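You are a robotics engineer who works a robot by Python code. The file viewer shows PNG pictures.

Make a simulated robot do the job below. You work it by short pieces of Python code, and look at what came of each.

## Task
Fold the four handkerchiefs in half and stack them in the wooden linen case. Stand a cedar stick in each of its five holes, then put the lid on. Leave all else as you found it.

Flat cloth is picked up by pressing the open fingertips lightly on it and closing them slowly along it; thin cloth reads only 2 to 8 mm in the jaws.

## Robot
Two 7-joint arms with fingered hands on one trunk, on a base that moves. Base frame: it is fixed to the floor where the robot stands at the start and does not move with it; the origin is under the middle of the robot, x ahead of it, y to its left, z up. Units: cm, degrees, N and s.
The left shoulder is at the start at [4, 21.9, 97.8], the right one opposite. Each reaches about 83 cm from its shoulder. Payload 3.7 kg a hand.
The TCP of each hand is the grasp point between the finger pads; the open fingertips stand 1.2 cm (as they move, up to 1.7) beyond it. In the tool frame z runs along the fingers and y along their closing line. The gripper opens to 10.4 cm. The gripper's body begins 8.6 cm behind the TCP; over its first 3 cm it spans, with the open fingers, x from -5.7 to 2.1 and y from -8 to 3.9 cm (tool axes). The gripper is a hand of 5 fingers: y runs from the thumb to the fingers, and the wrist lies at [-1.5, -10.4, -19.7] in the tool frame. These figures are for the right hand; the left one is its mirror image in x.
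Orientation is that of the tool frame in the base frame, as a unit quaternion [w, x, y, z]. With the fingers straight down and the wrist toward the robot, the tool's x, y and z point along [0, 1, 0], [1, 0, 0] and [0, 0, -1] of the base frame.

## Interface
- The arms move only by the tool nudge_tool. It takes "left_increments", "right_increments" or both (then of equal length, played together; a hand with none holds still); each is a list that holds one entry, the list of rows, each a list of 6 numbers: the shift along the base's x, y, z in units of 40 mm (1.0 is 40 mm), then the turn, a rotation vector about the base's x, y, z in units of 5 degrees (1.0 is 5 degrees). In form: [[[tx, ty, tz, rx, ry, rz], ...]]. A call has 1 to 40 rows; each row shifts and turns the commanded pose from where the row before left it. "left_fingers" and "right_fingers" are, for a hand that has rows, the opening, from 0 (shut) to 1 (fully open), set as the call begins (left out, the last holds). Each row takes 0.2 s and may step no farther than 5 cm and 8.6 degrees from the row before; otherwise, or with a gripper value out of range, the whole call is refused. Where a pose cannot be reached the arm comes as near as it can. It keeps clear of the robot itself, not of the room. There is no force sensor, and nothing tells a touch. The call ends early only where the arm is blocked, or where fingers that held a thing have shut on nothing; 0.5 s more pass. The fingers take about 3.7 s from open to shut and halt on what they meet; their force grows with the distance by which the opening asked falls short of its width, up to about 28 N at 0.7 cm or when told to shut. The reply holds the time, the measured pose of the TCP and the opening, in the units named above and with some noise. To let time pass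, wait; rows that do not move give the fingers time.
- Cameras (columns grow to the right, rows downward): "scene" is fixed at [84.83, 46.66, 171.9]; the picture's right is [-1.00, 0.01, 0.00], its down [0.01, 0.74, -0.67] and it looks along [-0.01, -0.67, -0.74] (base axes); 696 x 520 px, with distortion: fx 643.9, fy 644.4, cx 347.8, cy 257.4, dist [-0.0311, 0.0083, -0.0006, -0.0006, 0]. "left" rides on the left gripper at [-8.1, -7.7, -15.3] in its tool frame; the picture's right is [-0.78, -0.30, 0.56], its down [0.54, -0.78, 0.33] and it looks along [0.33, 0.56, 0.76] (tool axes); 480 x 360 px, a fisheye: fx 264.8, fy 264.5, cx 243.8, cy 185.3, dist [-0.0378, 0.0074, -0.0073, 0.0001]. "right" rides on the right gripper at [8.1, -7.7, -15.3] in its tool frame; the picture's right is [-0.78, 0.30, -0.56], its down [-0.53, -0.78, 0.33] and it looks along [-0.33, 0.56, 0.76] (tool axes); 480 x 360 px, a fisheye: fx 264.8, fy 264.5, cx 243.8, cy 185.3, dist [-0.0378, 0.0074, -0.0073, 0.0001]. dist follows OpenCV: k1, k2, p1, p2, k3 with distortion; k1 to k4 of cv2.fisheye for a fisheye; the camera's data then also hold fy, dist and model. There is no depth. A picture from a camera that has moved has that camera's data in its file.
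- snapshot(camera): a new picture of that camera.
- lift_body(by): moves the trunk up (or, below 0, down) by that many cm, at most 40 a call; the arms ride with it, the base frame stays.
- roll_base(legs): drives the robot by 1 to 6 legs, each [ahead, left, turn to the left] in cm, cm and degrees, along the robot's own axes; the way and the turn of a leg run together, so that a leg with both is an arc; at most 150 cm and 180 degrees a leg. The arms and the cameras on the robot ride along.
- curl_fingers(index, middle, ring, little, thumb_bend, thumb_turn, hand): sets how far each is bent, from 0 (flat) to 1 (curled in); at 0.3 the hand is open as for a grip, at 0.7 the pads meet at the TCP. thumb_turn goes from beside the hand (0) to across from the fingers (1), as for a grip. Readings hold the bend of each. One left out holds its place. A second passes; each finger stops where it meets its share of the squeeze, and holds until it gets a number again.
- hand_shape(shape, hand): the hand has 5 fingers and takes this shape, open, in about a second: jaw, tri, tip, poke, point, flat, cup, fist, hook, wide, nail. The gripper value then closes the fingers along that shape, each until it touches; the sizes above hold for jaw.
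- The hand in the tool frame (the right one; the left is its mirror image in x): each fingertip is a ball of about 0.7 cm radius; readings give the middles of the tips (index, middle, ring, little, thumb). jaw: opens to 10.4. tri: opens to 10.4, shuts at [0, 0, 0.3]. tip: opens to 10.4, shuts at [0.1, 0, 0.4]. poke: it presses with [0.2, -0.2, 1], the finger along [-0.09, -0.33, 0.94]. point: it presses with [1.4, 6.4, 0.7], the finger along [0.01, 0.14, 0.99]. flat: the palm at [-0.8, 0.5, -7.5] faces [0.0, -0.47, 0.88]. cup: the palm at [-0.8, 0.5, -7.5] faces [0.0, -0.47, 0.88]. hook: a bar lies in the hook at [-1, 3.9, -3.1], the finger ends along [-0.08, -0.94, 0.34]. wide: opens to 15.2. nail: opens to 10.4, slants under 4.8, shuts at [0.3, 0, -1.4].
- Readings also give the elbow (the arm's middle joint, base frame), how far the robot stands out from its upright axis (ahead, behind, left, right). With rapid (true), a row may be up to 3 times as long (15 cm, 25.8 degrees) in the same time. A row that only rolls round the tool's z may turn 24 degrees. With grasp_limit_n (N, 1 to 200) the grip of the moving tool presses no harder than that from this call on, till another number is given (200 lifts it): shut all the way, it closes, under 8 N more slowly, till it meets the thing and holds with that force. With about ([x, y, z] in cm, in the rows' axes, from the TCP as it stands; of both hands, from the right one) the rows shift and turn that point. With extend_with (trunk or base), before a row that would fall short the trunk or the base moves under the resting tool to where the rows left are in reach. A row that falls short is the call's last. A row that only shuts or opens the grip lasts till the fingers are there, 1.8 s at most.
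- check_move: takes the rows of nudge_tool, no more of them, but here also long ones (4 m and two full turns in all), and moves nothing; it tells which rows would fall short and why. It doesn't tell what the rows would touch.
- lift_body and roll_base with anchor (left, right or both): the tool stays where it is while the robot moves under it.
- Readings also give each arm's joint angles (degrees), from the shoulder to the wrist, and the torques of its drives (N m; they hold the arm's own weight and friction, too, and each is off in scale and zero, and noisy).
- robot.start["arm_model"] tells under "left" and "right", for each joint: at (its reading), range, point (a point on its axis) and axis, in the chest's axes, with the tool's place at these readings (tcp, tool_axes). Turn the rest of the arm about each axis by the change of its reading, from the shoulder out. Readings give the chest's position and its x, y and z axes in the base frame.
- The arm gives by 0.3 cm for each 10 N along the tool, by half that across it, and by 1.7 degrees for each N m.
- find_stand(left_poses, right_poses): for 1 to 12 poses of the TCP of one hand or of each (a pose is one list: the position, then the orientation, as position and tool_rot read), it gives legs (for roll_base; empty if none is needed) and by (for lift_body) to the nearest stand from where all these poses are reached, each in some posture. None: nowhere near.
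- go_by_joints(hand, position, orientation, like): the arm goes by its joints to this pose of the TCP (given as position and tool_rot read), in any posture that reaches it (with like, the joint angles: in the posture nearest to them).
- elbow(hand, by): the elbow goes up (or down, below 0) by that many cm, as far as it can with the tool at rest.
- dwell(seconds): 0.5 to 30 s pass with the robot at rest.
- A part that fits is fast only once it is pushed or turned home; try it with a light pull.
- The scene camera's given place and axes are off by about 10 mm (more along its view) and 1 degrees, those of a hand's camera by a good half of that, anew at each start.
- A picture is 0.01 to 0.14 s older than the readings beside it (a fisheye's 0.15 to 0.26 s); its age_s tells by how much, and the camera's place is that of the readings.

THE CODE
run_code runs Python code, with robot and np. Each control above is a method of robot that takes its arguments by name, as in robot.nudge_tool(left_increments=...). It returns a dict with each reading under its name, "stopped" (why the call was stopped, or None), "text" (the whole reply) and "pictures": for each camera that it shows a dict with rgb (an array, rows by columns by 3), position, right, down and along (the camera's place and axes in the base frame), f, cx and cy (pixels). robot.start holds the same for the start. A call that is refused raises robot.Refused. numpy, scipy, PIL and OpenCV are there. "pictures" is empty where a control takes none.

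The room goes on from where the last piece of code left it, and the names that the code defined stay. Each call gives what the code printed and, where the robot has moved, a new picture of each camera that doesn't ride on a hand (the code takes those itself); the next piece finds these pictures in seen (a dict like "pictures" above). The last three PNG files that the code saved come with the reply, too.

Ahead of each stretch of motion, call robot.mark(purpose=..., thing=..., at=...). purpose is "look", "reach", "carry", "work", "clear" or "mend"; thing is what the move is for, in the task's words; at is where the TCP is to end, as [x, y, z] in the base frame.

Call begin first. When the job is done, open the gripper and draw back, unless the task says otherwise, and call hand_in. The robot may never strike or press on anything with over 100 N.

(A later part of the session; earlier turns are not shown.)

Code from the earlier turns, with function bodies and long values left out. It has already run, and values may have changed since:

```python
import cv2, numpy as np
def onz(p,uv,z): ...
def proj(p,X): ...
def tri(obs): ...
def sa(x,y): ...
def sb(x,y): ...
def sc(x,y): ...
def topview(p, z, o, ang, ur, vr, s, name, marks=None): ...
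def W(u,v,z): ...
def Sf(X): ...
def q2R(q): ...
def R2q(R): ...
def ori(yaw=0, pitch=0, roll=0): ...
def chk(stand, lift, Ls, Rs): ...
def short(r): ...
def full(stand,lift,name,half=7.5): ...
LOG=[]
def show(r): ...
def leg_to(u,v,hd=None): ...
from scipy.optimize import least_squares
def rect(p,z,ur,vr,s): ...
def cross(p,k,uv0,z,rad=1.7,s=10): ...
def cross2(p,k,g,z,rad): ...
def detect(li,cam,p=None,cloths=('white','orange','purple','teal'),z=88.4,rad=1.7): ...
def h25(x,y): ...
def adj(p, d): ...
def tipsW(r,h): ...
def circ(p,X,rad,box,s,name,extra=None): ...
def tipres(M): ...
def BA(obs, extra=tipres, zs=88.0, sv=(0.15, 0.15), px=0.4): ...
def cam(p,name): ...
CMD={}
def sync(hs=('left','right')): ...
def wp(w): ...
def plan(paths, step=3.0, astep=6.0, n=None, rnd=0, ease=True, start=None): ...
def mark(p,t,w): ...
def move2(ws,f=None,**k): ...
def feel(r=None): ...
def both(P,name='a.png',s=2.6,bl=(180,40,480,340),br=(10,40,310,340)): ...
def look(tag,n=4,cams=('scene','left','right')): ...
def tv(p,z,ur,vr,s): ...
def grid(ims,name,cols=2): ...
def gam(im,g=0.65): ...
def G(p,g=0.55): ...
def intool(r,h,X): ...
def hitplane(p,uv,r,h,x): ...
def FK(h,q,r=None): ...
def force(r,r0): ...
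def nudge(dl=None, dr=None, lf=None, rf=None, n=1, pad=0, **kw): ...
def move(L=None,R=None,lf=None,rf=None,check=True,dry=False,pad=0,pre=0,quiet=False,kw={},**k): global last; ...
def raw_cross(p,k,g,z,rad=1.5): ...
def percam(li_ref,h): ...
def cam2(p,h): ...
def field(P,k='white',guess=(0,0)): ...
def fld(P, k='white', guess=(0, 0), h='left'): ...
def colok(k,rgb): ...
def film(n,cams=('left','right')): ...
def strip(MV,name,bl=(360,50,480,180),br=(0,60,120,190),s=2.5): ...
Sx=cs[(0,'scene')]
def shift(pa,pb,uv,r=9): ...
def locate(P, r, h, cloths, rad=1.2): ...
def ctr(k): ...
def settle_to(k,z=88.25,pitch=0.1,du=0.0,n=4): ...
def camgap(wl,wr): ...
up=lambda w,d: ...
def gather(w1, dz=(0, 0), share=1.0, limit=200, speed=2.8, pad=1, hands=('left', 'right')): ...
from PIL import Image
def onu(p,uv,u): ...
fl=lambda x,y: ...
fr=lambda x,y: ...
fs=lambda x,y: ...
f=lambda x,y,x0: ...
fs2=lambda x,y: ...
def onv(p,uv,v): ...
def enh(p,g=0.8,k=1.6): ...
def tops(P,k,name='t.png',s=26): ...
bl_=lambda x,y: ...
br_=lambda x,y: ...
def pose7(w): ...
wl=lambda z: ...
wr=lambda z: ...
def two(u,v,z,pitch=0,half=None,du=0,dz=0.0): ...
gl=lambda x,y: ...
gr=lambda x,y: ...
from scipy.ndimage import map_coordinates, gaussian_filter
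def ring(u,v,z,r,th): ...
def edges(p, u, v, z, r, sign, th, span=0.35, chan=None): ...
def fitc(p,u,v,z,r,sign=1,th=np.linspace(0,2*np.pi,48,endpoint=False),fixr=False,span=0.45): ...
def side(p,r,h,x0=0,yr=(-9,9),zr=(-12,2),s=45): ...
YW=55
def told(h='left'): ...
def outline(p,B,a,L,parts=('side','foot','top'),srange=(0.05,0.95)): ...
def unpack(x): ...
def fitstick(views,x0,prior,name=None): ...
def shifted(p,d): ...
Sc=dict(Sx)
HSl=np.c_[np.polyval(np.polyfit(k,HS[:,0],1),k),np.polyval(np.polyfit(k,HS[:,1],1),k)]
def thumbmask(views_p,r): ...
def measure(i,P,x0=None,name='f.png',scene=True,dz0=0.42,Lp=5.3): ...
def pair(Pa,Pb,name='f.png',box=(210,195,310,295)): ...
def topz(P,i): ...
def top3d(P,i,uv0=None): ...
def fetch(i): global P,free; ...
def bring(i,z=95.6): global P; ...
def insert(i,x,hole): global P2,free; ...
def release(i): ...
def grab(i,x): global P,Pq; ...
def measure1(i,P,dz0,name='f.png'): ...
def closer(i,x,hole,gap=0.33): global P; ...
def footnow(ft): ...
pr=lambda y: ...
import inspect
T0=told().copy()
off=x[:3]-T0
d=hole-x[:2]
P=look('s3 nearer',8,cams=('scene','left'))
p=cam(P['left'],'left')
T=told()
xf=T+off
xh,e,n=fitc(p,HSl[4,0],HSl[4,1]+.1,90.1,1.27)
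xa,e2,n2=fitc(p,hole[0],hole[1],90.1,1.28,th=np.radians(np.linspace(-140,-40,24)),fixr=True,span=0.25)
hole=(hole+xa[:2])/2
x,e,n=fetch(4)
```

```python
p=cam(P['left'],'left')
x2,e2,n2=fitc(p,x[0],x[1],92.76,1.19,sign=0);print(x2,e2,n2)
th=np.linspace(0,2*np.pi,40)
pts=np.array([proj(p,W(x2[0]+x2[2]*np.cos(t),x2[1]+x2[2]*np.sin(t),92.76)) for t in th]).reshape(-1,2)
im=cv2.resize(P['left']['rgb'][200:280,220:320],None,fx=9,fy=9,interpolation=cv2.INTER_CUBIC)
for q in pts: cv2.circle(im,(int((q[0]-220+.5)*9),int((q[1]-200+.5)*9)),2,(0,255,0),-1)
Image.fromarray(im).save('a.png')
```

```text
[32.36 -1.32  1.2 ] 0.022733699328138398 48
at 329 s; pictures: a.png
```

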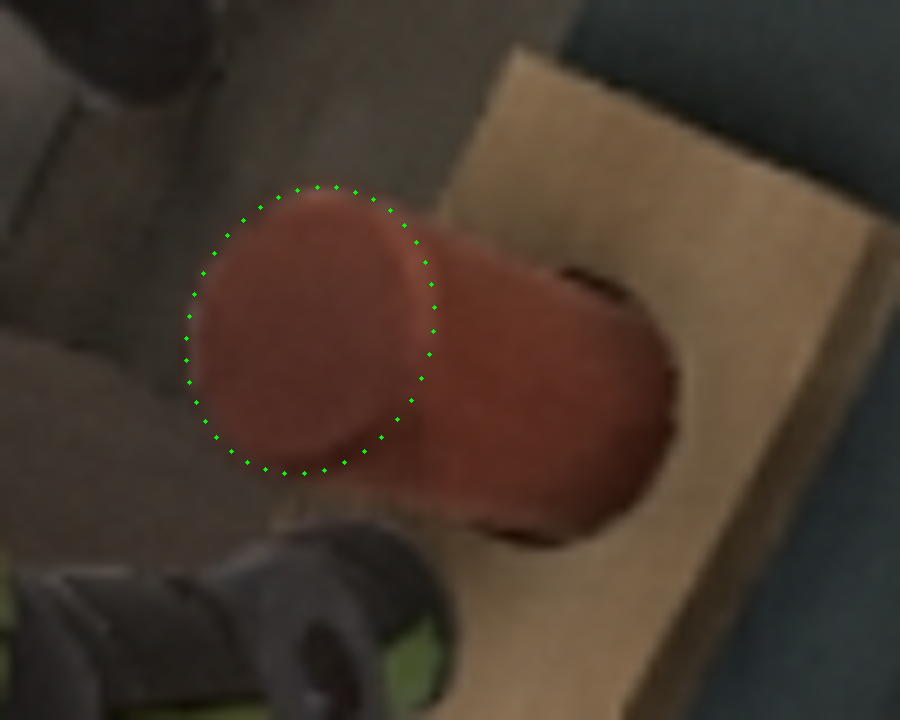

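```python
dz0=grab(4,x2)
T=Sf(CMD['left'][0]);h=np.array([24.52,-32.17])-[-0.02,0.08]
mark('carry','cedar stick',(h[0],h[1],93.7))
nudge((0,0,1.6),None,n=2)
move(L=[(T[0],T[1],101.6,YW,0,0),(h[0]-0.1,h[1],101.6,YW,0,0),(h[0]-0.1,h[1],95.6,YW,0,0)],step=2.8,rnd=1.6)
P=look('s4 near',8,cams=('scene','left'))
x,hole=measure1(4,P,dz0)
Image.fromarray(P['left']['rgb']).resize((960,720),Image.BICUBIC).save('a.png')
```

```text
stopped None t 330.0 base [44.81, -22.21, -39.1] baseS [-26.35 -50.29] chest z 117.68
  left [32.27 -1.56 92.25] ypr [54.78 -0.27  0.21] w 3.65 q [88.9, 54.9, -99.1, 72.3, 55.1, -70.9, 80.6]
  right [ 18.01 -64.17 105.91] ypr [-0.1   2.19  8.96] w 1.9 q [105.3, 53.7, -90.7, 126.1, -107.7, 77.2, -100.3]
tcp-stick [-0.09 -0.24 -0.51]
stopped None t 332.0 base [44.81, -22.21, -39.1] baseS [-26.35 -50.29] chest z 117.68
  left [32.24 -1.55 92.26] ypr [54.78 -0.2   0.3 ] w 2.01 q [88.9, 55.0, -99.1, 72.3, 55.1, -70.9, 80.6]
  right [ 18.01 -64.17 105.91] ypr [-0.1   2.19  8.96] w 1.9 q [105.3, 53.7, -90.7, 126.1, -107.7, 77.2, -100.3]
[0.03 1.53 0.37] [ 0.06 -1.81  0.26]
stopped None t 332.8 base [44.81, -22.21, -39.1] baseS [-26.35 -50.29] chest z 117.68
  left [32.29 -1.56 93.89] ypr [54.78 -0.27  0.21] w 1.94 q [90.3, 55.2, -98.2, 72.7, 55.6, -72.7, 79.3]
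  right [ 18.   -64.18 105.92] ypr [-0.1   2.19  8.96] w 1.9 q [105.3, 53.7, -90.7, 126.1, -107.7, 77.2, -100.3]
stopped None t 337.3 base [44.81, -22.21, -39.1] baseS [-26.35 -50.29] chest z 117.61
  left [ 24.5  -32.37  95.68] ypr [54.78 -0.09  0.07] w 1.94 q [100.9, 29.2, -108.0, 101.9, 66.6, -97.7, 125.9]
  right [ 18.02 -64.32 105.9 ] ypr [-0.1   2.24  9.12] w 1.9 q [105.4, 53.7, -90.6, 126.1, -107.6, 77.3, -100.4]
hole [] own arc [ 24.48 -31.96   1.28] 0.049 24
foot [ 24.67 -32.66  90.99  -1.96   2.99   5.28] foot-told [ 0.17 -0.29 -4.69] hole-foot [-0.19  0.7 ] over bar 0.89
at 337 s; pictures: scene, f.png, a.png
```

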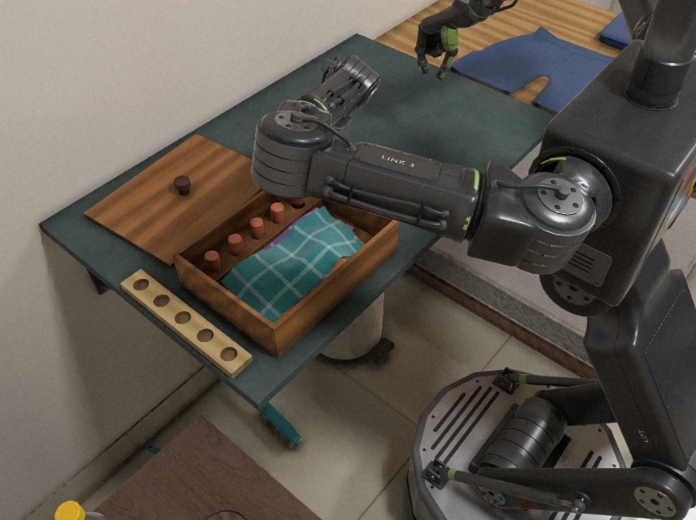

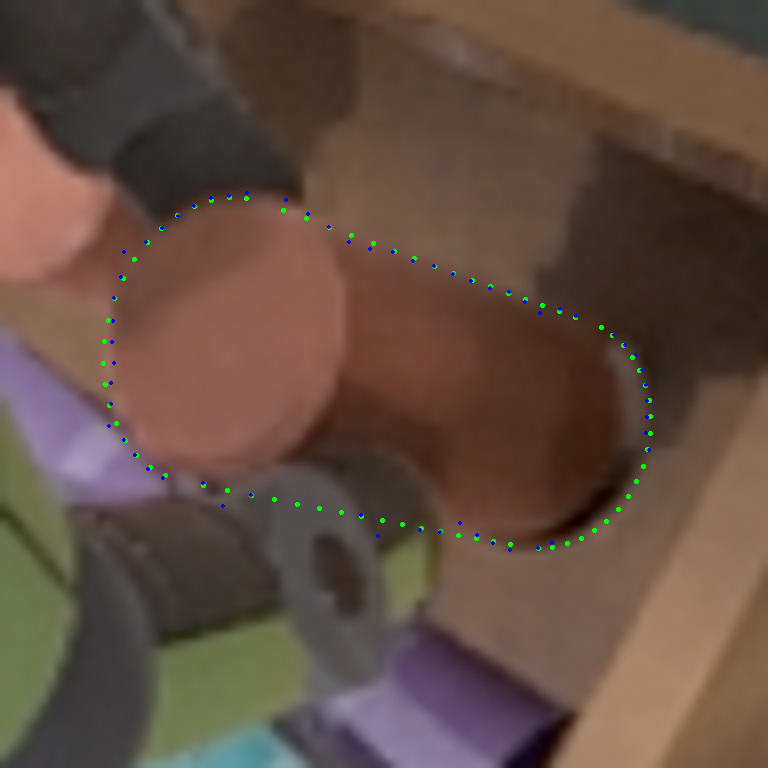

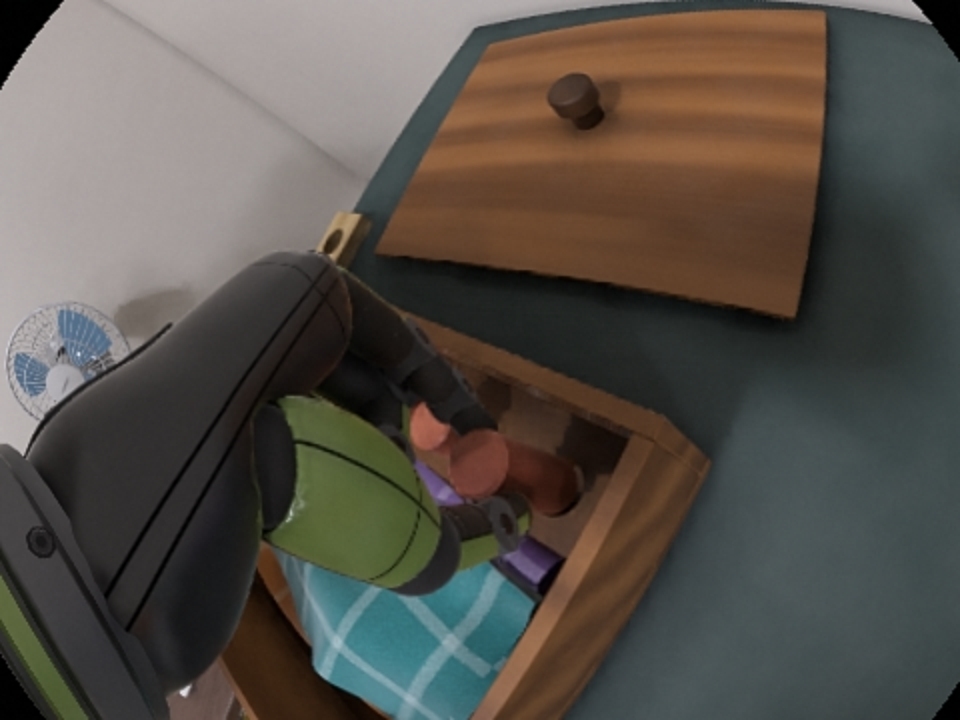

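```python
p=cam(P['left'],'left')
def bright(img,g=0.55): return (255*(img/255.)**g).clip(0,255).astype(np.uint8)
x0,y0,s=255,212,16
im=cv2.resize(P['left']['rgb'][y0:y0+56,x0:x0+56].astype(np.float32),None,fx=s,fy=s,interpolation=cv2.INTER_CUBIC).clip(0,255)
im=((im-15)/(130-15)).clip(0,1)**0.7*255;im=im.astype(np.uint8)
Image.fromarray(im).save('a.png')
sc=P['scene']['rgb'][180:240,270:330].astype(np.float32)
Image.fromarray((((cv2.resize(sc,None,fx=14,fy=14,interpolation=cv2.INTER_CUBIC)).clip(0,255)/180).clip(0,1)**0.6*255).astype(np.uint8)).save('b.png')
```

```text
at 337 s; pictures: a.png, b.png
```

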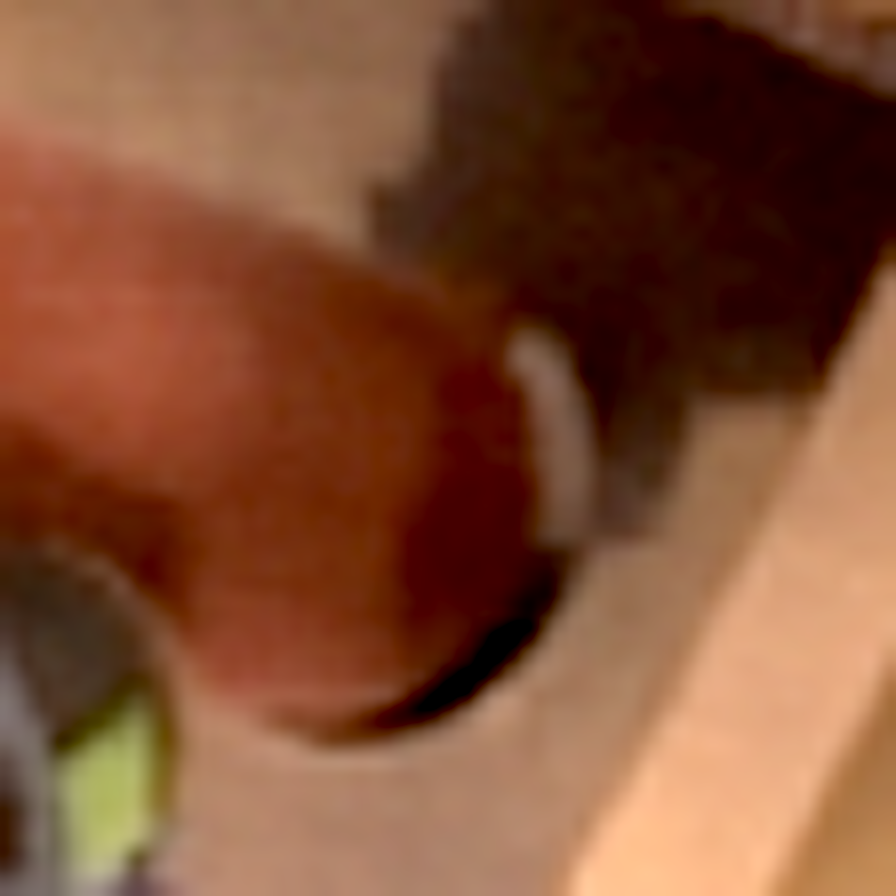

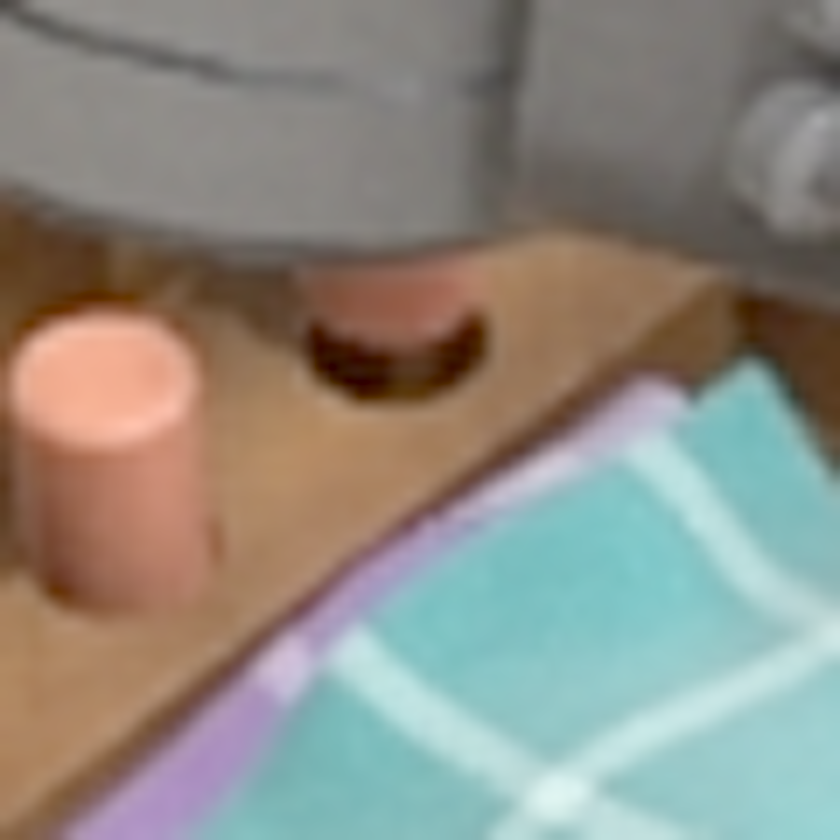

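```python
def cfit(p,pts,z,r,g,x0=255,y0=212,s=16):
    e=np.array(pts)/s-0.5+[x0,y0];Q=np.array([Sf(q)[:2] for q in onz(p,e,z)])
    o=least_squares(lambda y:np.linalg.norm(Q-y,axis=1)-r,g);return o.x,np.abs(o.fun).mean()
hp=[(530,325),(575,375),(598,450),(592,520),(568,580),(530,645),(470,700),(400,737),(340,747),(280,735)]
fp=[(508,360),(528,430),(538,500),(530,570),(490,625),(440,675),(380,705),(300,715),(430,295),(330,245)]
T=told()
print('hole',cfit(p,hp,90.1,1.28,[24.5,-32.2]))
zf=T[2]-4.79+(dz0-0.41)-0.03
print(zf,'foot',cfit(p,fp[:8],zf,1.17,[24.5,-32.2]),cfit(p,fp[:8],zf,1.19,[24.5,-32.2]))
# scene check
sc=cam(P['scene'],'scene') if False else Sc
print(Sc.keys() if hasattr(Sc,'keys') else type(Sc))
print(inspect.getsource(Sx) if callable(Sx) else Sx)
```

```text
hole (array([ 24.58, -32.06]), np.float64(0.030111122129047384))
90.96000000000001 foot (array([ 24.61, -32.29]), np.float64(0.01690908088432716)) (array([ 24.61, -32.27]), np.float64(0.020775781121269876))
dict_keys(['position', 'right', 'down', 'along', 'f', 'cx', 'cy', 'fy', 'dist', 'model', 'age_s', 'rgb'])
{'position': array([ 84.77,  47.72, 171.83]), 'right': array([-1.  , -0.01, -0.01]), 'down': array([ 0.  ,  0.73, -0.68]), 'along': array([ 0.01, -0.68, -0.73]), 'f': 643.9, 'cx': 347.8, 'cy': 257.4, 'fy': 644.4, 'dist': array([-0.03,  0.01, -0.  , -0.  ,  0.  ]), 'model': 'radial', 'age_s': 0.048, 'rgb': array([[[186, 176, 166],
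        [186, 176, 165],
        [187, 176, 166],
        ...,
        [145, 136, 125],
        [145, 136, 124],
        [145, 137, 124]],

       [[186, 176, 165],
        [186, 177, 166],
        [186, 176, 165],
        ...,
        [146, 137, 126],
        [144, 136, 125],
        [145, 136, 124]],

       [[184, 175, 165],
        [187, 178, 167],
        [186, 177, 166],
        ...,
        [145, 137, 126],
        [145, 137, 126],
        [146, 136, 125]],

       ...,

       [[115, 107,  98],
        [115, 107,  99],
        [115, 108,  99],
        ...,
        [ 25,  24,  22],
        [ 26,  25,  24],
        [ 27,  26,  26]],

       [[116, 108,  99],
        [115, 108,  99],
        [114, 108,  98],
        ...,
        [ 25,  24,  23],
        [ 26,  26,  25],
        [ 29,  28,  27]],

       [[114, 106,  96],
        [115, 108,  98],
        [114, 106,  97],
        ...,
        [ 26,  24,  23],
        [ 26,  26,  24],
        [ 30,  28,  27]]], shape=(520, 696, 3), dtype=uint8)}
at 337 s; pictures: none, as the robot has not moved
```

```python
off=np.r_[24.61,-32.28,zf]-told()
nudge((-0.03,0.2,-0.5),None,n=2,pad=2)
P=look('s4 nearer',8,cams=('scene','left'))
p=cam(P['left'],'left');xf=told()+off;print(xf)
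x0,y0,s=255,212,16
im=cv2.resize(P['left']['rgb'][y0:y0+56,x0:x0+56].astype(np.float32),None,fx=s,fy=s,interpolation=cv2.INTER_CUBIC).clip(0,255)
im=((im-15)/(130-15)).clip(0,1)**0.7*255;im=im.astype(np.uint8)
for t in np.linspace(0,2*np.pi,40):
    q=np.ravel(proj(p,W(xf[0]+1.28*np.cos(t),xf[1]+1.28*np.sin(t),90.1)))
    cv2.circle(im,(int((q[0]-x0+.5)*s),int((q[1]-y0+.5)*s)),2,(0,255,0),-1)
    q=np.ravel(proj(p,W(xf[0]+1.18*np.cos(t),xf[1]+1.18*np.sin(t),xf[2])))
    cv2.circle(im,(int((q[0]-x0+.5)*s),int((q[1]-y0+.5)*s)),2,(0,128,255),-1)
Image.fromarray(im).save('a.png')
```

```text
stopped None t 338.2 base [44.81, -22.21, -39.1] baseS [-26.35 -50.29] chest z 117.61
  left [ 24.44 -32.16  95.06] ypr [54.94 -0.11  0.23] w 1.94 q [100.3, 29.5, -108.3, 102.1, 66.0, -97.3, 126.2]
  right [ 18.02 -64.32 105.9 ] ypr [-0.1   2.24  9.12] w 1.9 q [105.4, 53.7, -90.6, 126.1, -107.6, 77.3, -100.4]
[ 24.55 -32.07  90.34]
at 338 s; pictures: scene, a.png
```

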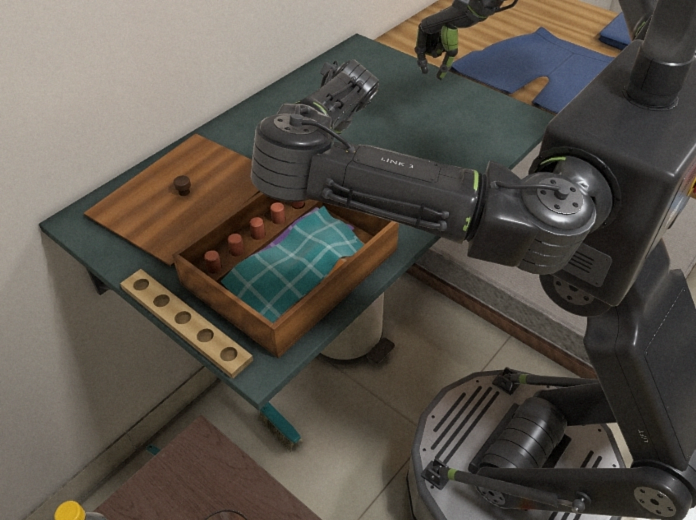

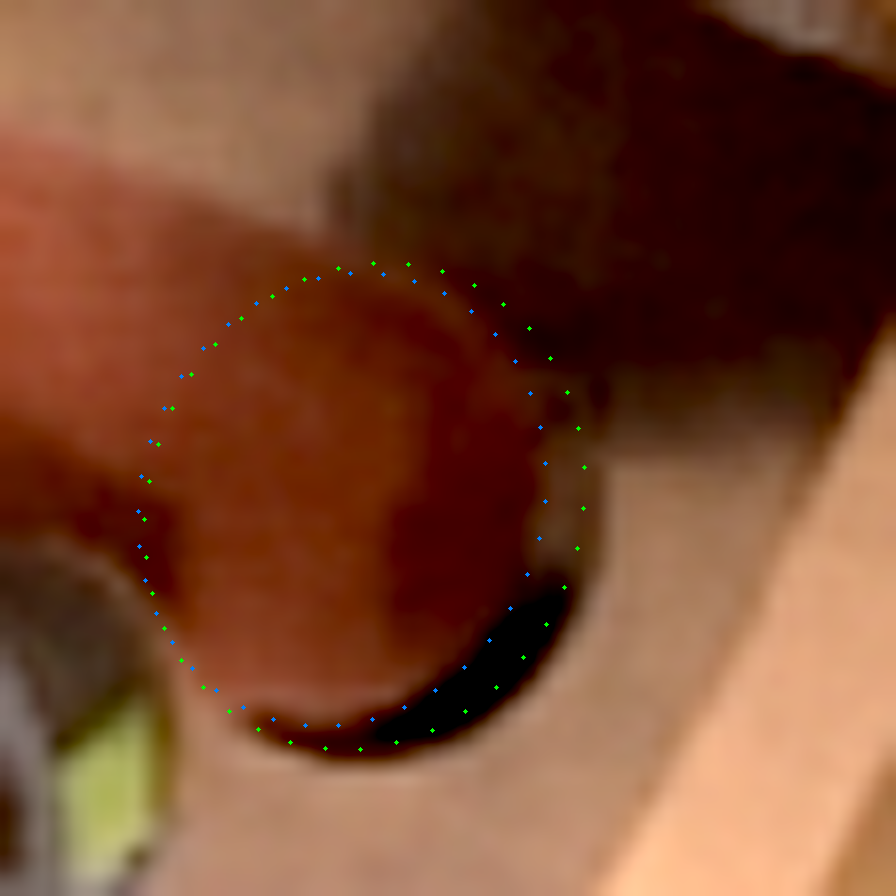

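```python
hp=[(603,460),(600,540),(575,620),(520,695),(450,745),(370,767),(300,757),(245,725)]
hole,e=cfit(p,hp,90.1,1.28,[24.5,-32.2]);print(hole,e,hole-xf[:2])
assert np.linalg.norm(hole-xf[:2])<0.2
insert(4,xf,hole)
```

```text
[ 24.53 -32.2 ] 0.006824977968612922 [-0.02 -0.13]
stopped None t 340.1 base [44.81, -22.21, -39.1] baseS [-26.35 -50.29] chest z 117.61
  left [ 24.45 -32.28  93.69] ypr [54.78 -0.09  0.07] w 1.82 q [98.6, 29.1, -108.8, 101.7, 64.6, -96.5, 127.0]
  right [ 18.02 -64.32 105.9 ] ypr [-0.1   2.24  9.12] w 1.9 q [105.4, 53.7, -90.6, 126.1, -107.6, 77.3, -100.4]
left dtq [-0.21 -0.08 -0.15  0.12  0.01  0.02  0.  ] F 0.5 at y -7.5
right dtq [-0.26  0.18 -0.03 -0.31 -0.05  0.02 -0.04] F 0.6 at y -16.7
top change 0.064
at 340 s; pictures: scene, g.png
```

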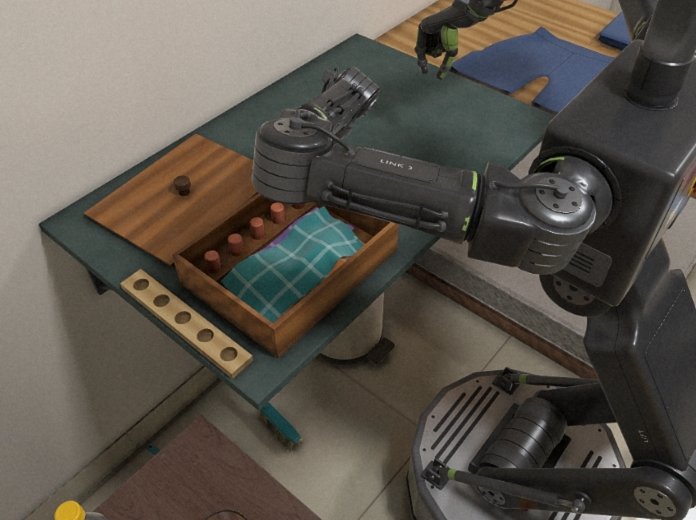

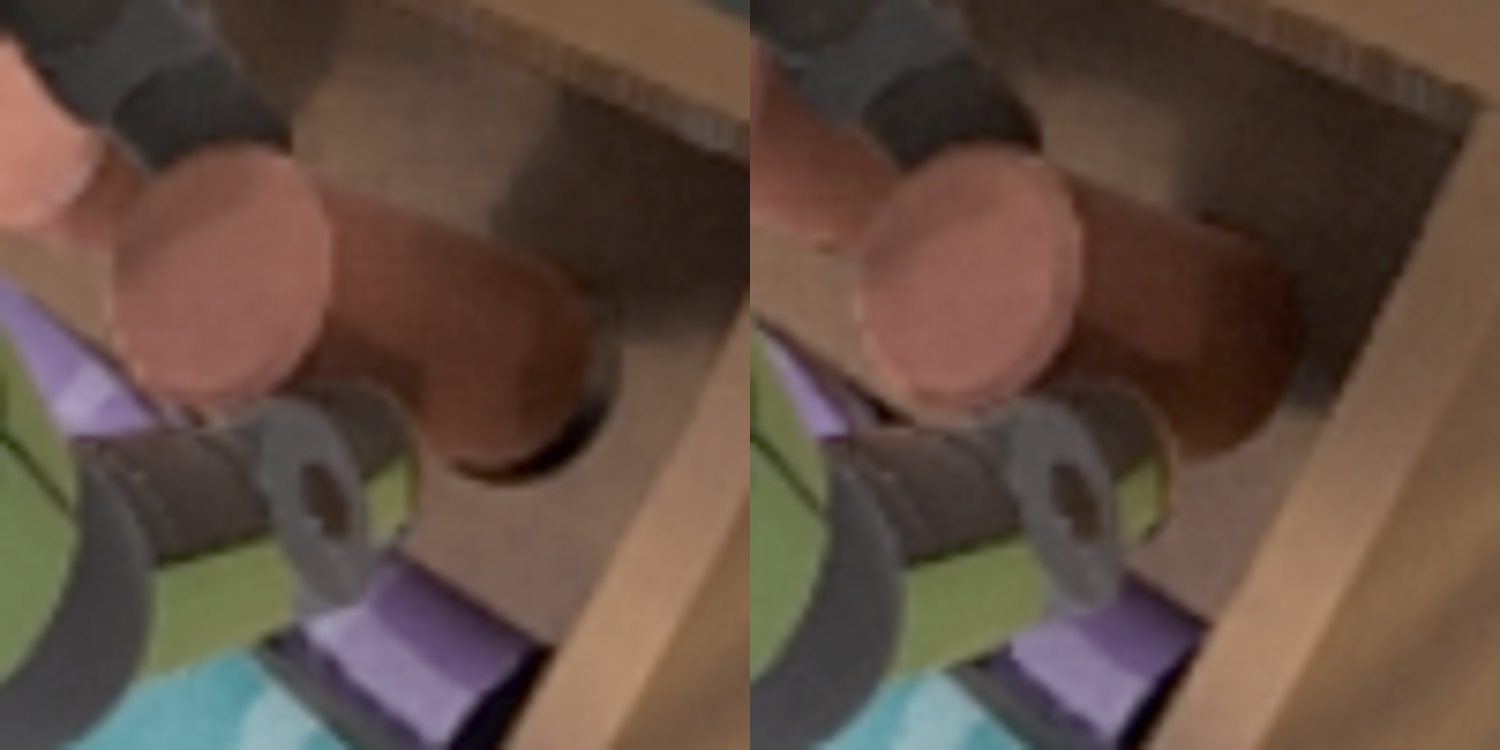

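```python
release(4)
P=look('s4 done',6,cams=('scene','left','right'))
print([ (i,t) for i,(t,r,q) in enumerate(LOG)][-40:])
Image.fromarray(P['left']['rgb']).resize((1440,1080),Image.BICUBIC).save('a.png')
Image.fromarray(P['right']['rgb']).resize((960,720),Image.BICUBIC).save('b.png')
```

```text
stopped None t 341.6 base [44.81, -22.21, -39.1] baseS [-26.35 -50.29] chest z 117.61
  left [ 24.45 -32.26  93.7 ] ypr [54.94 -0.11  0.23] w 3.08 q [98.7, 29.1, -108.8, 101.7, 64.6, -96.5, 127.0]
  right [ 18.02 -64.32 105.9 ] ypr [-0.1   2.24  9.12] w 1.9 q [105.4, 53.7, -90.6, 126.1, -107.6, 77.3, -100.4]
stopped None t 342.4 base [44.81, -22.21, -39.1] baseS [-26.35 -50.29] chest z 117.61
  left [ 24.41 -32.33  95.45] ypr [54.78 -0.11  0.23] w 3.08 q [100.2, 29.4, -107.5, 102.1, 66.1, -98.0, 125.9]
  right [ 18.01 -64.32 105.9 ] ypr [-0.1   2.24  9.12] w 1.9 q [105.4, 53.7, -90.6, 126.1, -107.6, 77.3, -100.4]
[(84, 'teal hover'), (85, 'teal touch'), (86, 'teal g1'), (87, 'teal hop'), (88, 'teal straddle'), (89, 'teal shut'), (90, 'teal lift1'), (91, 'teal up'), (92, 'teal over'), (93, 'teal lay1'), (94, 'teal laid'), (95, 's0 hover'), (96, 's0 down'), (97, 's0 shut'), (98, 's0 up'), (99, 's0 over'), (100, 's0 near'), (101, 's0 in'), (102, 's0 done'), (103, 's1 hover'), (104, 's1 down'), (105, 's1 shut'), (106, 's1 near'), (107, 's1 in'), (108, 's2 hover'), (109, 's2 shut'), (110, 's2 near'), (111, 's2 near2'), (112, 's2 in'), (113, 's3 hover'), (114, 's3 shut'), (115, 's3 near'), (116, 's3 nearer'), (117, 's3 in'), (118, 's4 hover'), (119, 's4 shut'), (120, 's4 near'), (121, 's4 nearer'), (122, 's4 in'), (123, 's4 done')]
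at 342 s; pictures: scene, a.png, b.png
```

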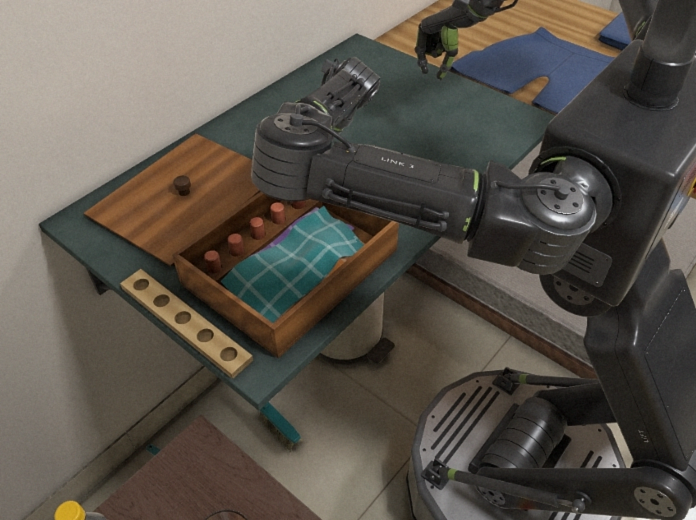

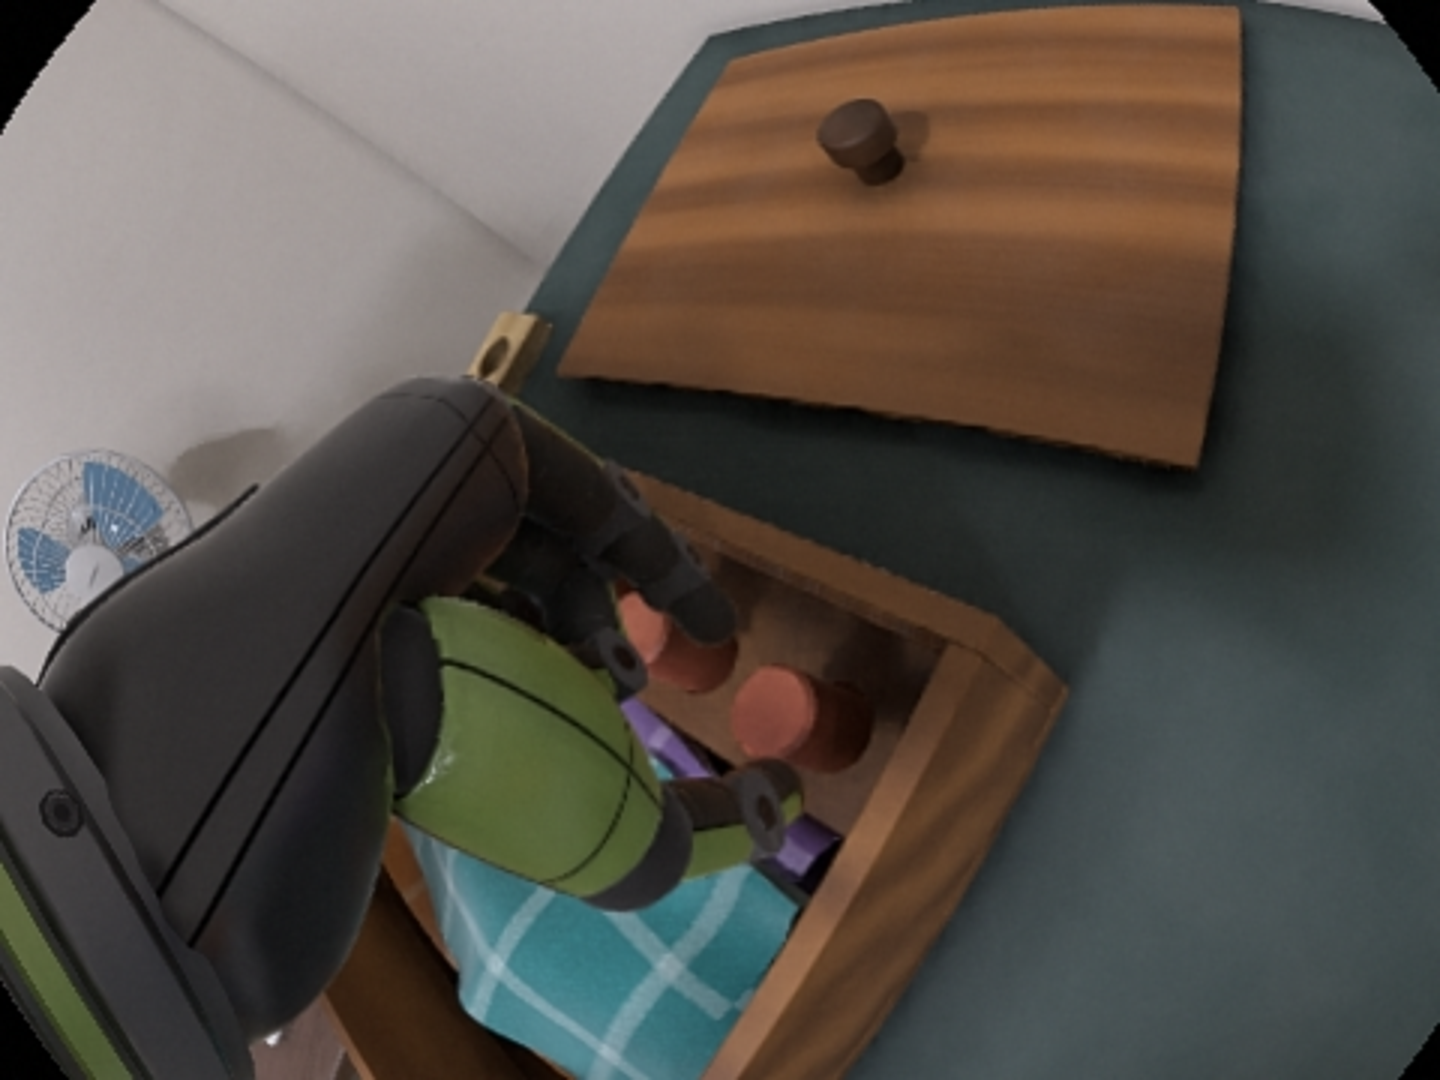

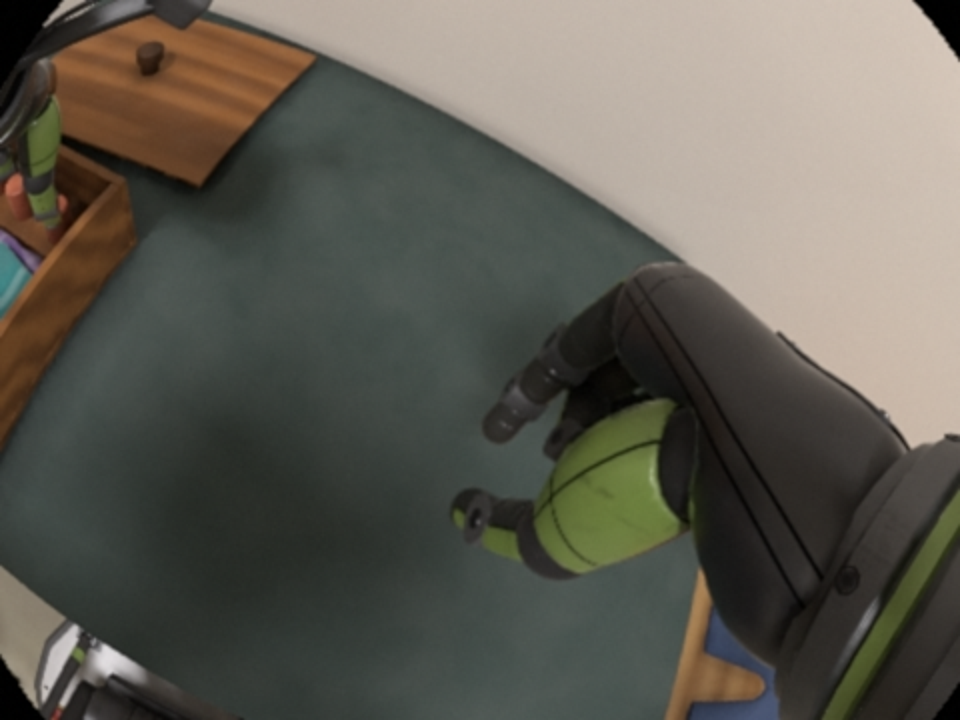

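```python
def WW(U): return np.array([W(*q) for q in np.reshape(U,(-1,3))])
def rectpts(x,sides,n=14,rng=(0.08,0.92)):
    cu,cv_,z,yaw,a,b=x[:6];c,s=np.cos(np.radians(yaw)),np.sin(np.radians(yaw));Rm=np.array([[c,-s],[s,c]])
    Q=[];N=[]
    for sd in sides:
        r_=rng
        if isinstance(sd,tuple): sd,r_=sd[0],sd[1:]
        for t in np.linspace(*r_,n):
            t=2*t-1
            q,nn={'far':((a,b*t),(1,0)),'near':((-a,b*t),(-1,0)),'left':((a*t,b),(0,1)),'right':((a*t,-b),(0,-1))}[sd]
            Q.append(np.r_[Rm@q+[cu,cv_],z]);N.append(np.r_[Rm@nn,0])
    return np.array(Q),np.array(N)
def rectuv(p,x,sides,n=14):
    Q,N=rectpts(x,sides,n);uv=proj(p,WW(Q));T=np.c_[-N[:,1],N[:,0],N[:,2]]
    t=proj(p,WW(Q+0.1*T))-uv;t/=np.linalg.norm(t,axis=1)[:,None];nn=np.c_[t[:,1],-t[:,0]]
    o=proj(p,WW(Q+0.1*N))-uv;nn*=np.sign(np.sum(nn*o,1))[:,None]
    return uv,nn
def wedge(p,uv,n,span,feat='rg'):
    a=p['rgb'].astype(float);s=np.arange(-span,span+.01,0.25);q=uv[None]+s[:,None,None]*n[None]
    I=np.stack([map_coordinates(a[...,k],[q[...,1],q[...,0]],order=3,mode='nearest') for k in range(3)],-1)
    F=I[...,0]
    g=-np.gradient(gaussian_filter(F,(2,0),mode='nearest'),axis=0);out=np.zeros(len(uv));w=np.zeros(len(uv))
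    H,Wd=a.shape[:2]
    for j in range(len(uv)):
        i=int(np.argmax(g[:,j]))
        if 1<i<len(s)-2 and 3<uv[j,0]<Wd-3 and 2<uv[j,1]<H-3:
            out[j]=s[i]+0.25*0.5*(g[i-1,j]-g[i+1,j])/(g[i-1,j]-2*g[i,j]+g[i+1,j])
            ci=I[max(i-10,0),j]
            w[j]=min(g[i,j]/3,1)*(ci[0]>1.2*ci[1])
    return uv+out[:,None]*n,w
def fitrect(views,x0,free,spans=(8,5,3,2.5)):
    x=np.array(x0,float);free=list(free)
    for span in spans:
        E=[]
        for p,sides in views:
            uv,n=rectuv(p,x,sides);e,w=wedge(p,uv,n,span);E.append((e,n,w))
        def f(y):
            z=x.copy();z[free]=y
            return np.concatenate([w*np.sum((rectuv(p,z,sides)[0]-e)*n,1) for (p,sides),(e,n,w) in zip(views,E)])
        s=least_squares(f,x[free],loss='soft_l1',f_scale=0.3);x[free]=s.x
    ww=np.concatenate([w for e,n,w in E])
    return x,np.median(abs(s.fun[ww>.3])),int((ww>.3).sum())
def drawrect(p,x,name,s=3,box=None,g=0.7,extra=()):
    im=cv2.resize(gam(p['rgb'],g),None,fx=s,fy=s,interpolation=cv2.INTER_CUBIC)
    for xx,col in [(x,(0,255,0))]+list(extra):
        Q,_=rectpts(xx,['far','near','left','right'],30,(0,1))
        for q in proj(p,WW(Q)): cv2.circle(im,(int((q[0]+.5)*s),int((q[1]+.5)*s)),1,col,-1)
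    if box: im=im[box[1]*s:box[3]*s,box[0]*s:box[2]*s]
    Image.fromarray(im).save(name)
LG={t:(r,q) for t,r,q in LOG}
pl=cam(LG['s4 done'][1]['left'],'left');pr_=cam(LG['s4 done'][1]['right'],'right');ps=dict(Sc);ps['rgb']=LG['s4 done'][1]['scene']['rgb']
for nm,a,b,c in(('near right',(1200,463),(200,184),None),('far right',(1239,7),(316,56),None)):
    X,e=tri([(pl,np.array(a)/3-1/3),(pr_,np.array(b)/2-.25)]);print(nm,Sf(X),e)
for nm,a,c in(('near left',(557,373),(166,266)),('far left',(730,60),(84,214)),('far right',(1239,7),(197,133.5)),('knob',(857,121),(181.5,180.5))):
    X,e=tri([(pl,np.array(a)/3-1/3),(ps,np.array(c))]);print(nm,Sf(X),e)
print([Sf(q).round(2) for q in onz(pl,np.array([(1200,463),(1239,7),(730,60),(557,373)])/3-1/3,88.5)])
```

```text
near right [ 36.21 -37.99  87.08] [0.15, 0.15]
far right [ 58.17 -36.08  88.54] [0.25, 0.25]
near left [32.76 -7.25 87.88] [0.05, 0.05]
far left [55.63 -5.47 88.1 ] [0.26, 0.26]
far right [ 58.41 -35.92  88.36] [0.27, 0.27]
knob [ 45.85 -22.    90.98] [0.22, 0.22]
[array([ 35.72, -38.37,  88.5 ]), array([ 58.68, -35.94,  88.5 ]), array([55.51, -5.85, 88.5 ]), array([32.53, -8.33, 88.5 ])]
at 342 s; pictures: none, as the robot has not moved
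```

```python
LV=lambda t:cam(LG[t][1]['left'],'left')
x0=[45.6,-21.9,88.3,5.5,11.5,15.2]
V=[(LV('s4 done'),['far','left','right','near']),(LV('s4 near'),['far','left','right','near']),(LV('s3 near'),['far','left','right','near']),(LV('s2 near'),['far','left','near','right']),(LV('s1 near'),['far','left','near']),(LV('s0 near'),['far','left','near']),(LV('s3 hover'),['left',('near',0.7,0.95),('far',0.7,0.95)]),(LV('s4 hover'),['left',('near',0.65,0.95),('far',0.7,0.95)])]
xl,e,n=fitrect(V,x0,range(6),spans=(8,6,4,3,2.5));print('left all',xl.round(2),e,n)
for v in V[:4]:
    print(fitrect([v],xl,[0,1,3,4,5],spans=(4,3,2.5)))
ps0=dict(Sc);ps0['rgb']=LG['s3 hover'][1]['scene']['rgb']
print('scene',fitrect([(ps,['far','left',('right',0.45,0.95),('near',0.85,0.98)])],xl,[0,1,3,5],spans=(4,3,2.5)))
drawrect(V[0][0],xl,'a.png',4,(160,0,440,180));drawrect(V[2][0],xl,'b.png',4,(190,0,480,190));drawrect(ps,xl,'c.png',5,(70,120,300,290))
```

```text
left all [ 45.66 -21.82  88.11   5.99  11.73  15.24] 0.3914754721645994 357
(array([ 45.94, -21.65,  88.11,   5.85,  11.84,  15.45]), np.float64(0.13363323732732757), 52)
(array([ 45.66, -21.87,  88.11,   5.84,  11.68,  15.19]), np.float64(0.08815631693224438), 56)
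(array([ 45.7 , -21.84,  88.11,   5.93,  11.68,  15.17]), np.float64(0.06023083110227746), 56)
(array([ 45.62, -21.65,  88.11,   5.75,  11.69,  15.04]), np.float64(0.07450090798928374), 42)
scene (array([ 45.6 , -21.76,  88.11,   5.58,  11.73,  15.25]), np.float64(0.13070692524558153), 51)
at 342 s; pictures: a.png, b.png, c.png
```

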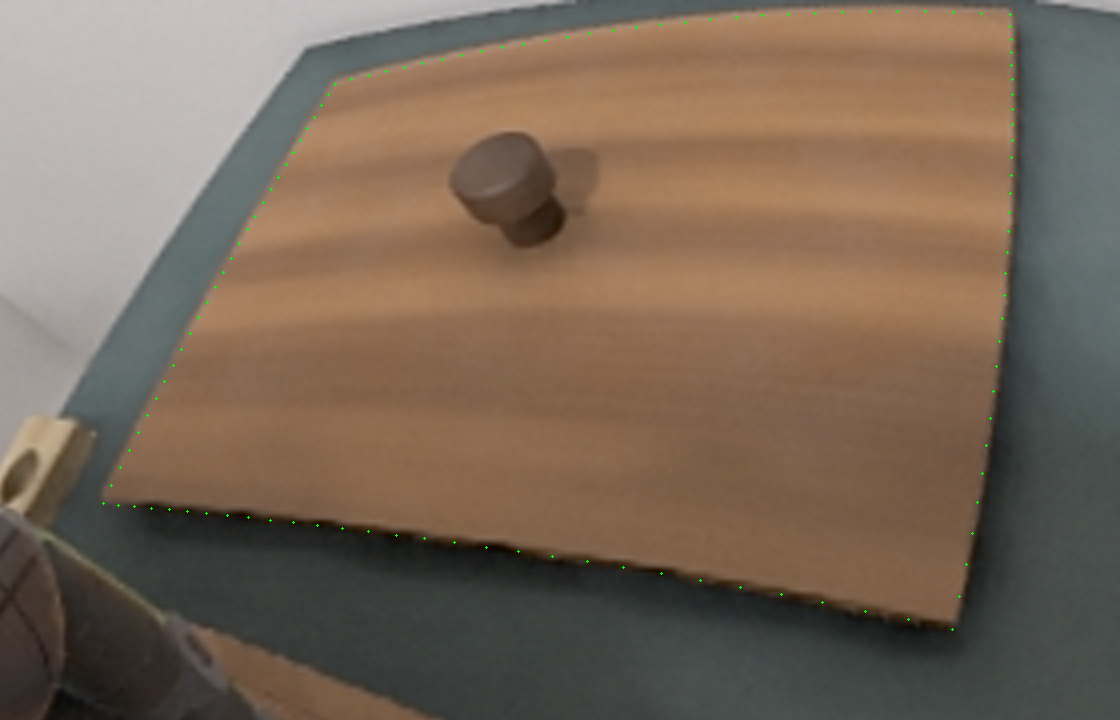

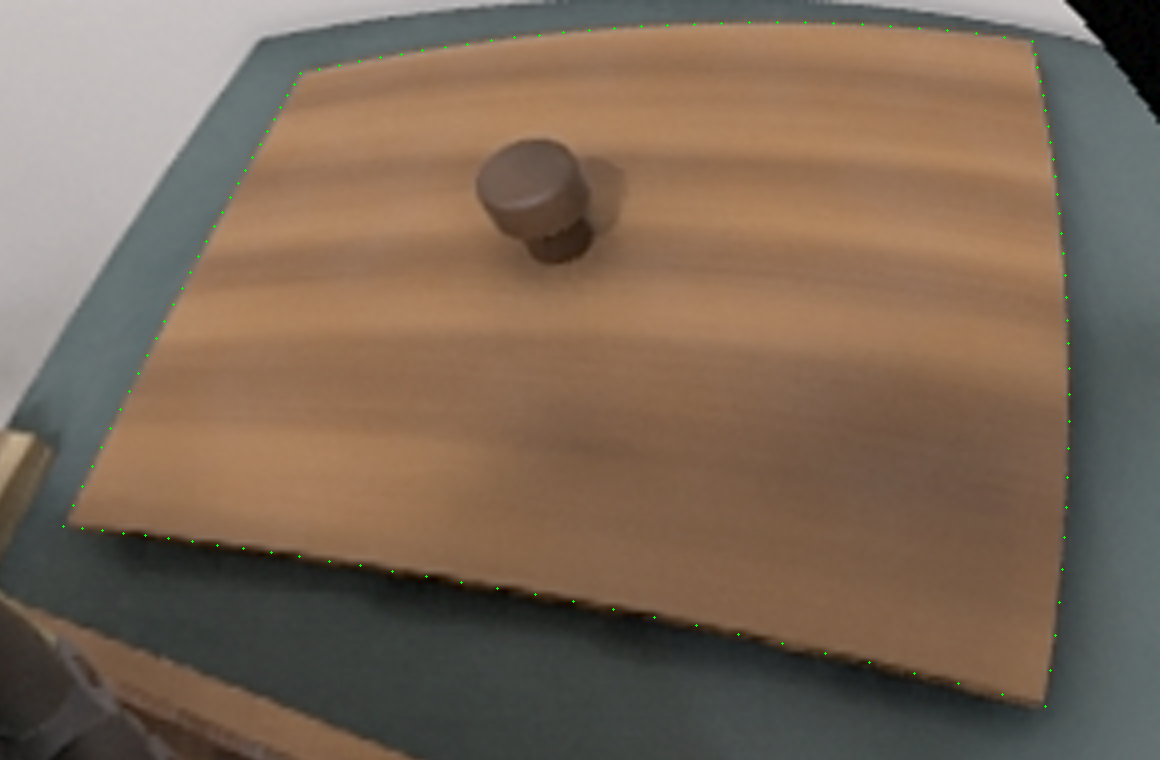

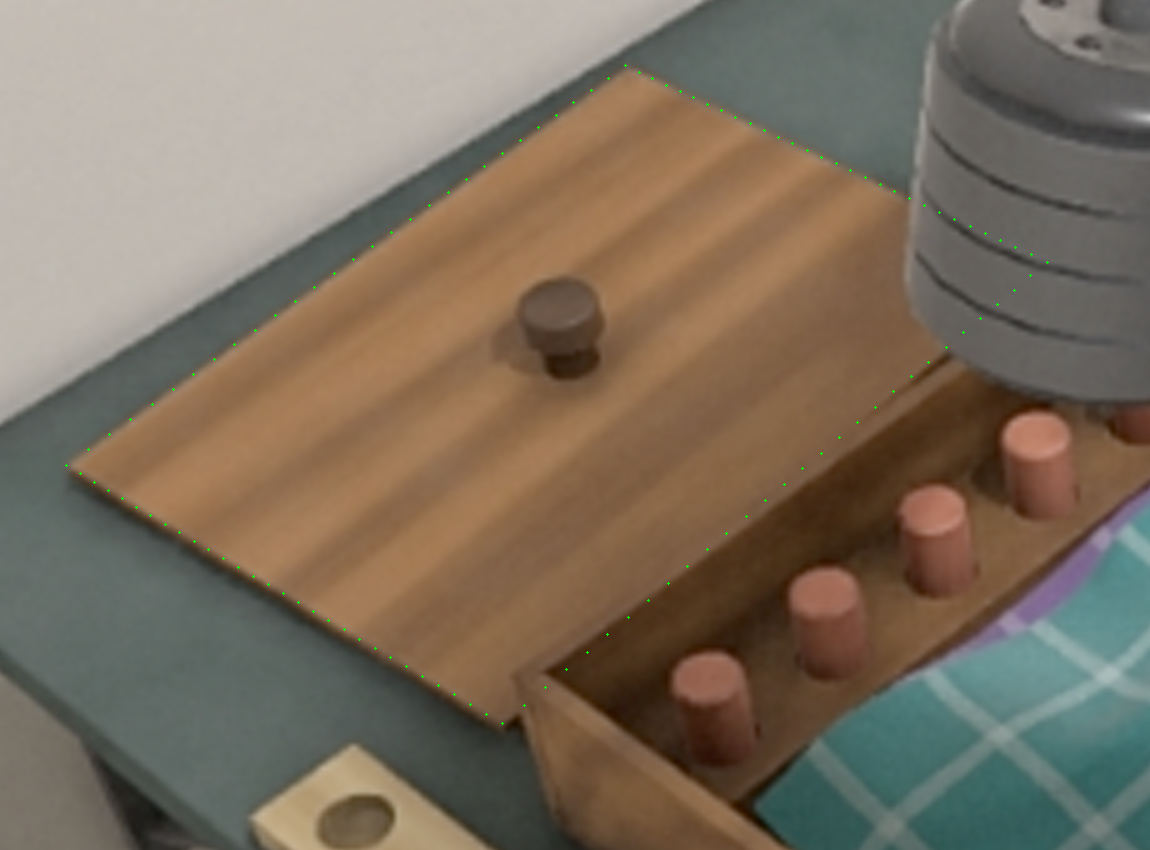

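```python
def circ(u,v,z,r,n=36): 
    t=np.linspace(0,2*np.pi,n,endpoint=False);return WW(np.c_[u+r*np.cos(t),v+r*np.sin(t),np.full(n,z)])
def knobview(p,k,hw,S=600):
    u,v,zt,zb,r,rs,z0=k
    c=proj(p,W(u,v,zb))[0];c0=c.round().astype(int)-hw;s=S/(2*hw)
    im=cv2.resize(gam(p['rgb'],0.65)[c0[1]:c0[1]+2*hw,c0[0]:c0[0]+2*hw],(S,S),interpolation=cv2.INTER_CUBIC)
    for z,rr,col in((zt,r,(0,255,0)),(zb,r,(0,200,255)),(z0,rs,(255,255,0))):
        for q in proj(p,circ(u,v,z,rr)): cv2.circle(im,tuple(((q-c0+.5)*s).astype(int).tolist()),1,col,-1)
    return im
k=[45.7,-21.84,91.2,89.9,1.4,0.9,88.11]
Image.fromarray(np.hstack([knobview(LV('s3 near'),k,26),knobview(ps,k,16),knobview(pr_,k,14)])).save('a.png')
print({j:(v['range']) for j,v in enumerate(robot.start['arm_model']['left']['joints'])} if 'joints' in robot.start['arm_model']['left'] else robot.start['arm_model']['left'])
```

```text
{'at': [122.7, 42.67, -80.54, 104.23, 88.43, -97.09, 61.51], 'range': [[-66.0, 170.0], [-23.0, 147.0], [-147.0, 147.0], [2.0, 144.0], [-164.0, 164.0], [-115.0, 115.0], [-172.0, 172.0]], 'point': [[3.89, 15.08, 0.06], [3.89, 21.94, 0.06], [9.77, 28.39, 3.84], [24.45, 41.99, 13.68], [28.75, 34.8, 18.32], [34.86, 17.49, 26.03], [38.18, 17.49, 21.65]], 'axis': [[0.0, -1.0, 0.0002], [-0.5412, 0.0002, 0.8409], [-0.6182, -0.6779, -0.3978], [0.6276, -0.121, -0.7691], [-0.3068, 0.8695, -0.3871], [-0.6981, -0.482, -0.5294], [-0.6041, -0.0003, 0.7969]], 'slides': [False, False, False, False, False, False, False], 'tcp': [45.37, 15.97, 6.34], 'tool_axes': [[-0.0047, 1.0, -0.0032], [1.0, 0.0047, 0.0029], [0.0029, -0.0032, -1.0]]}
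at 342 s; pictures: a.png
```

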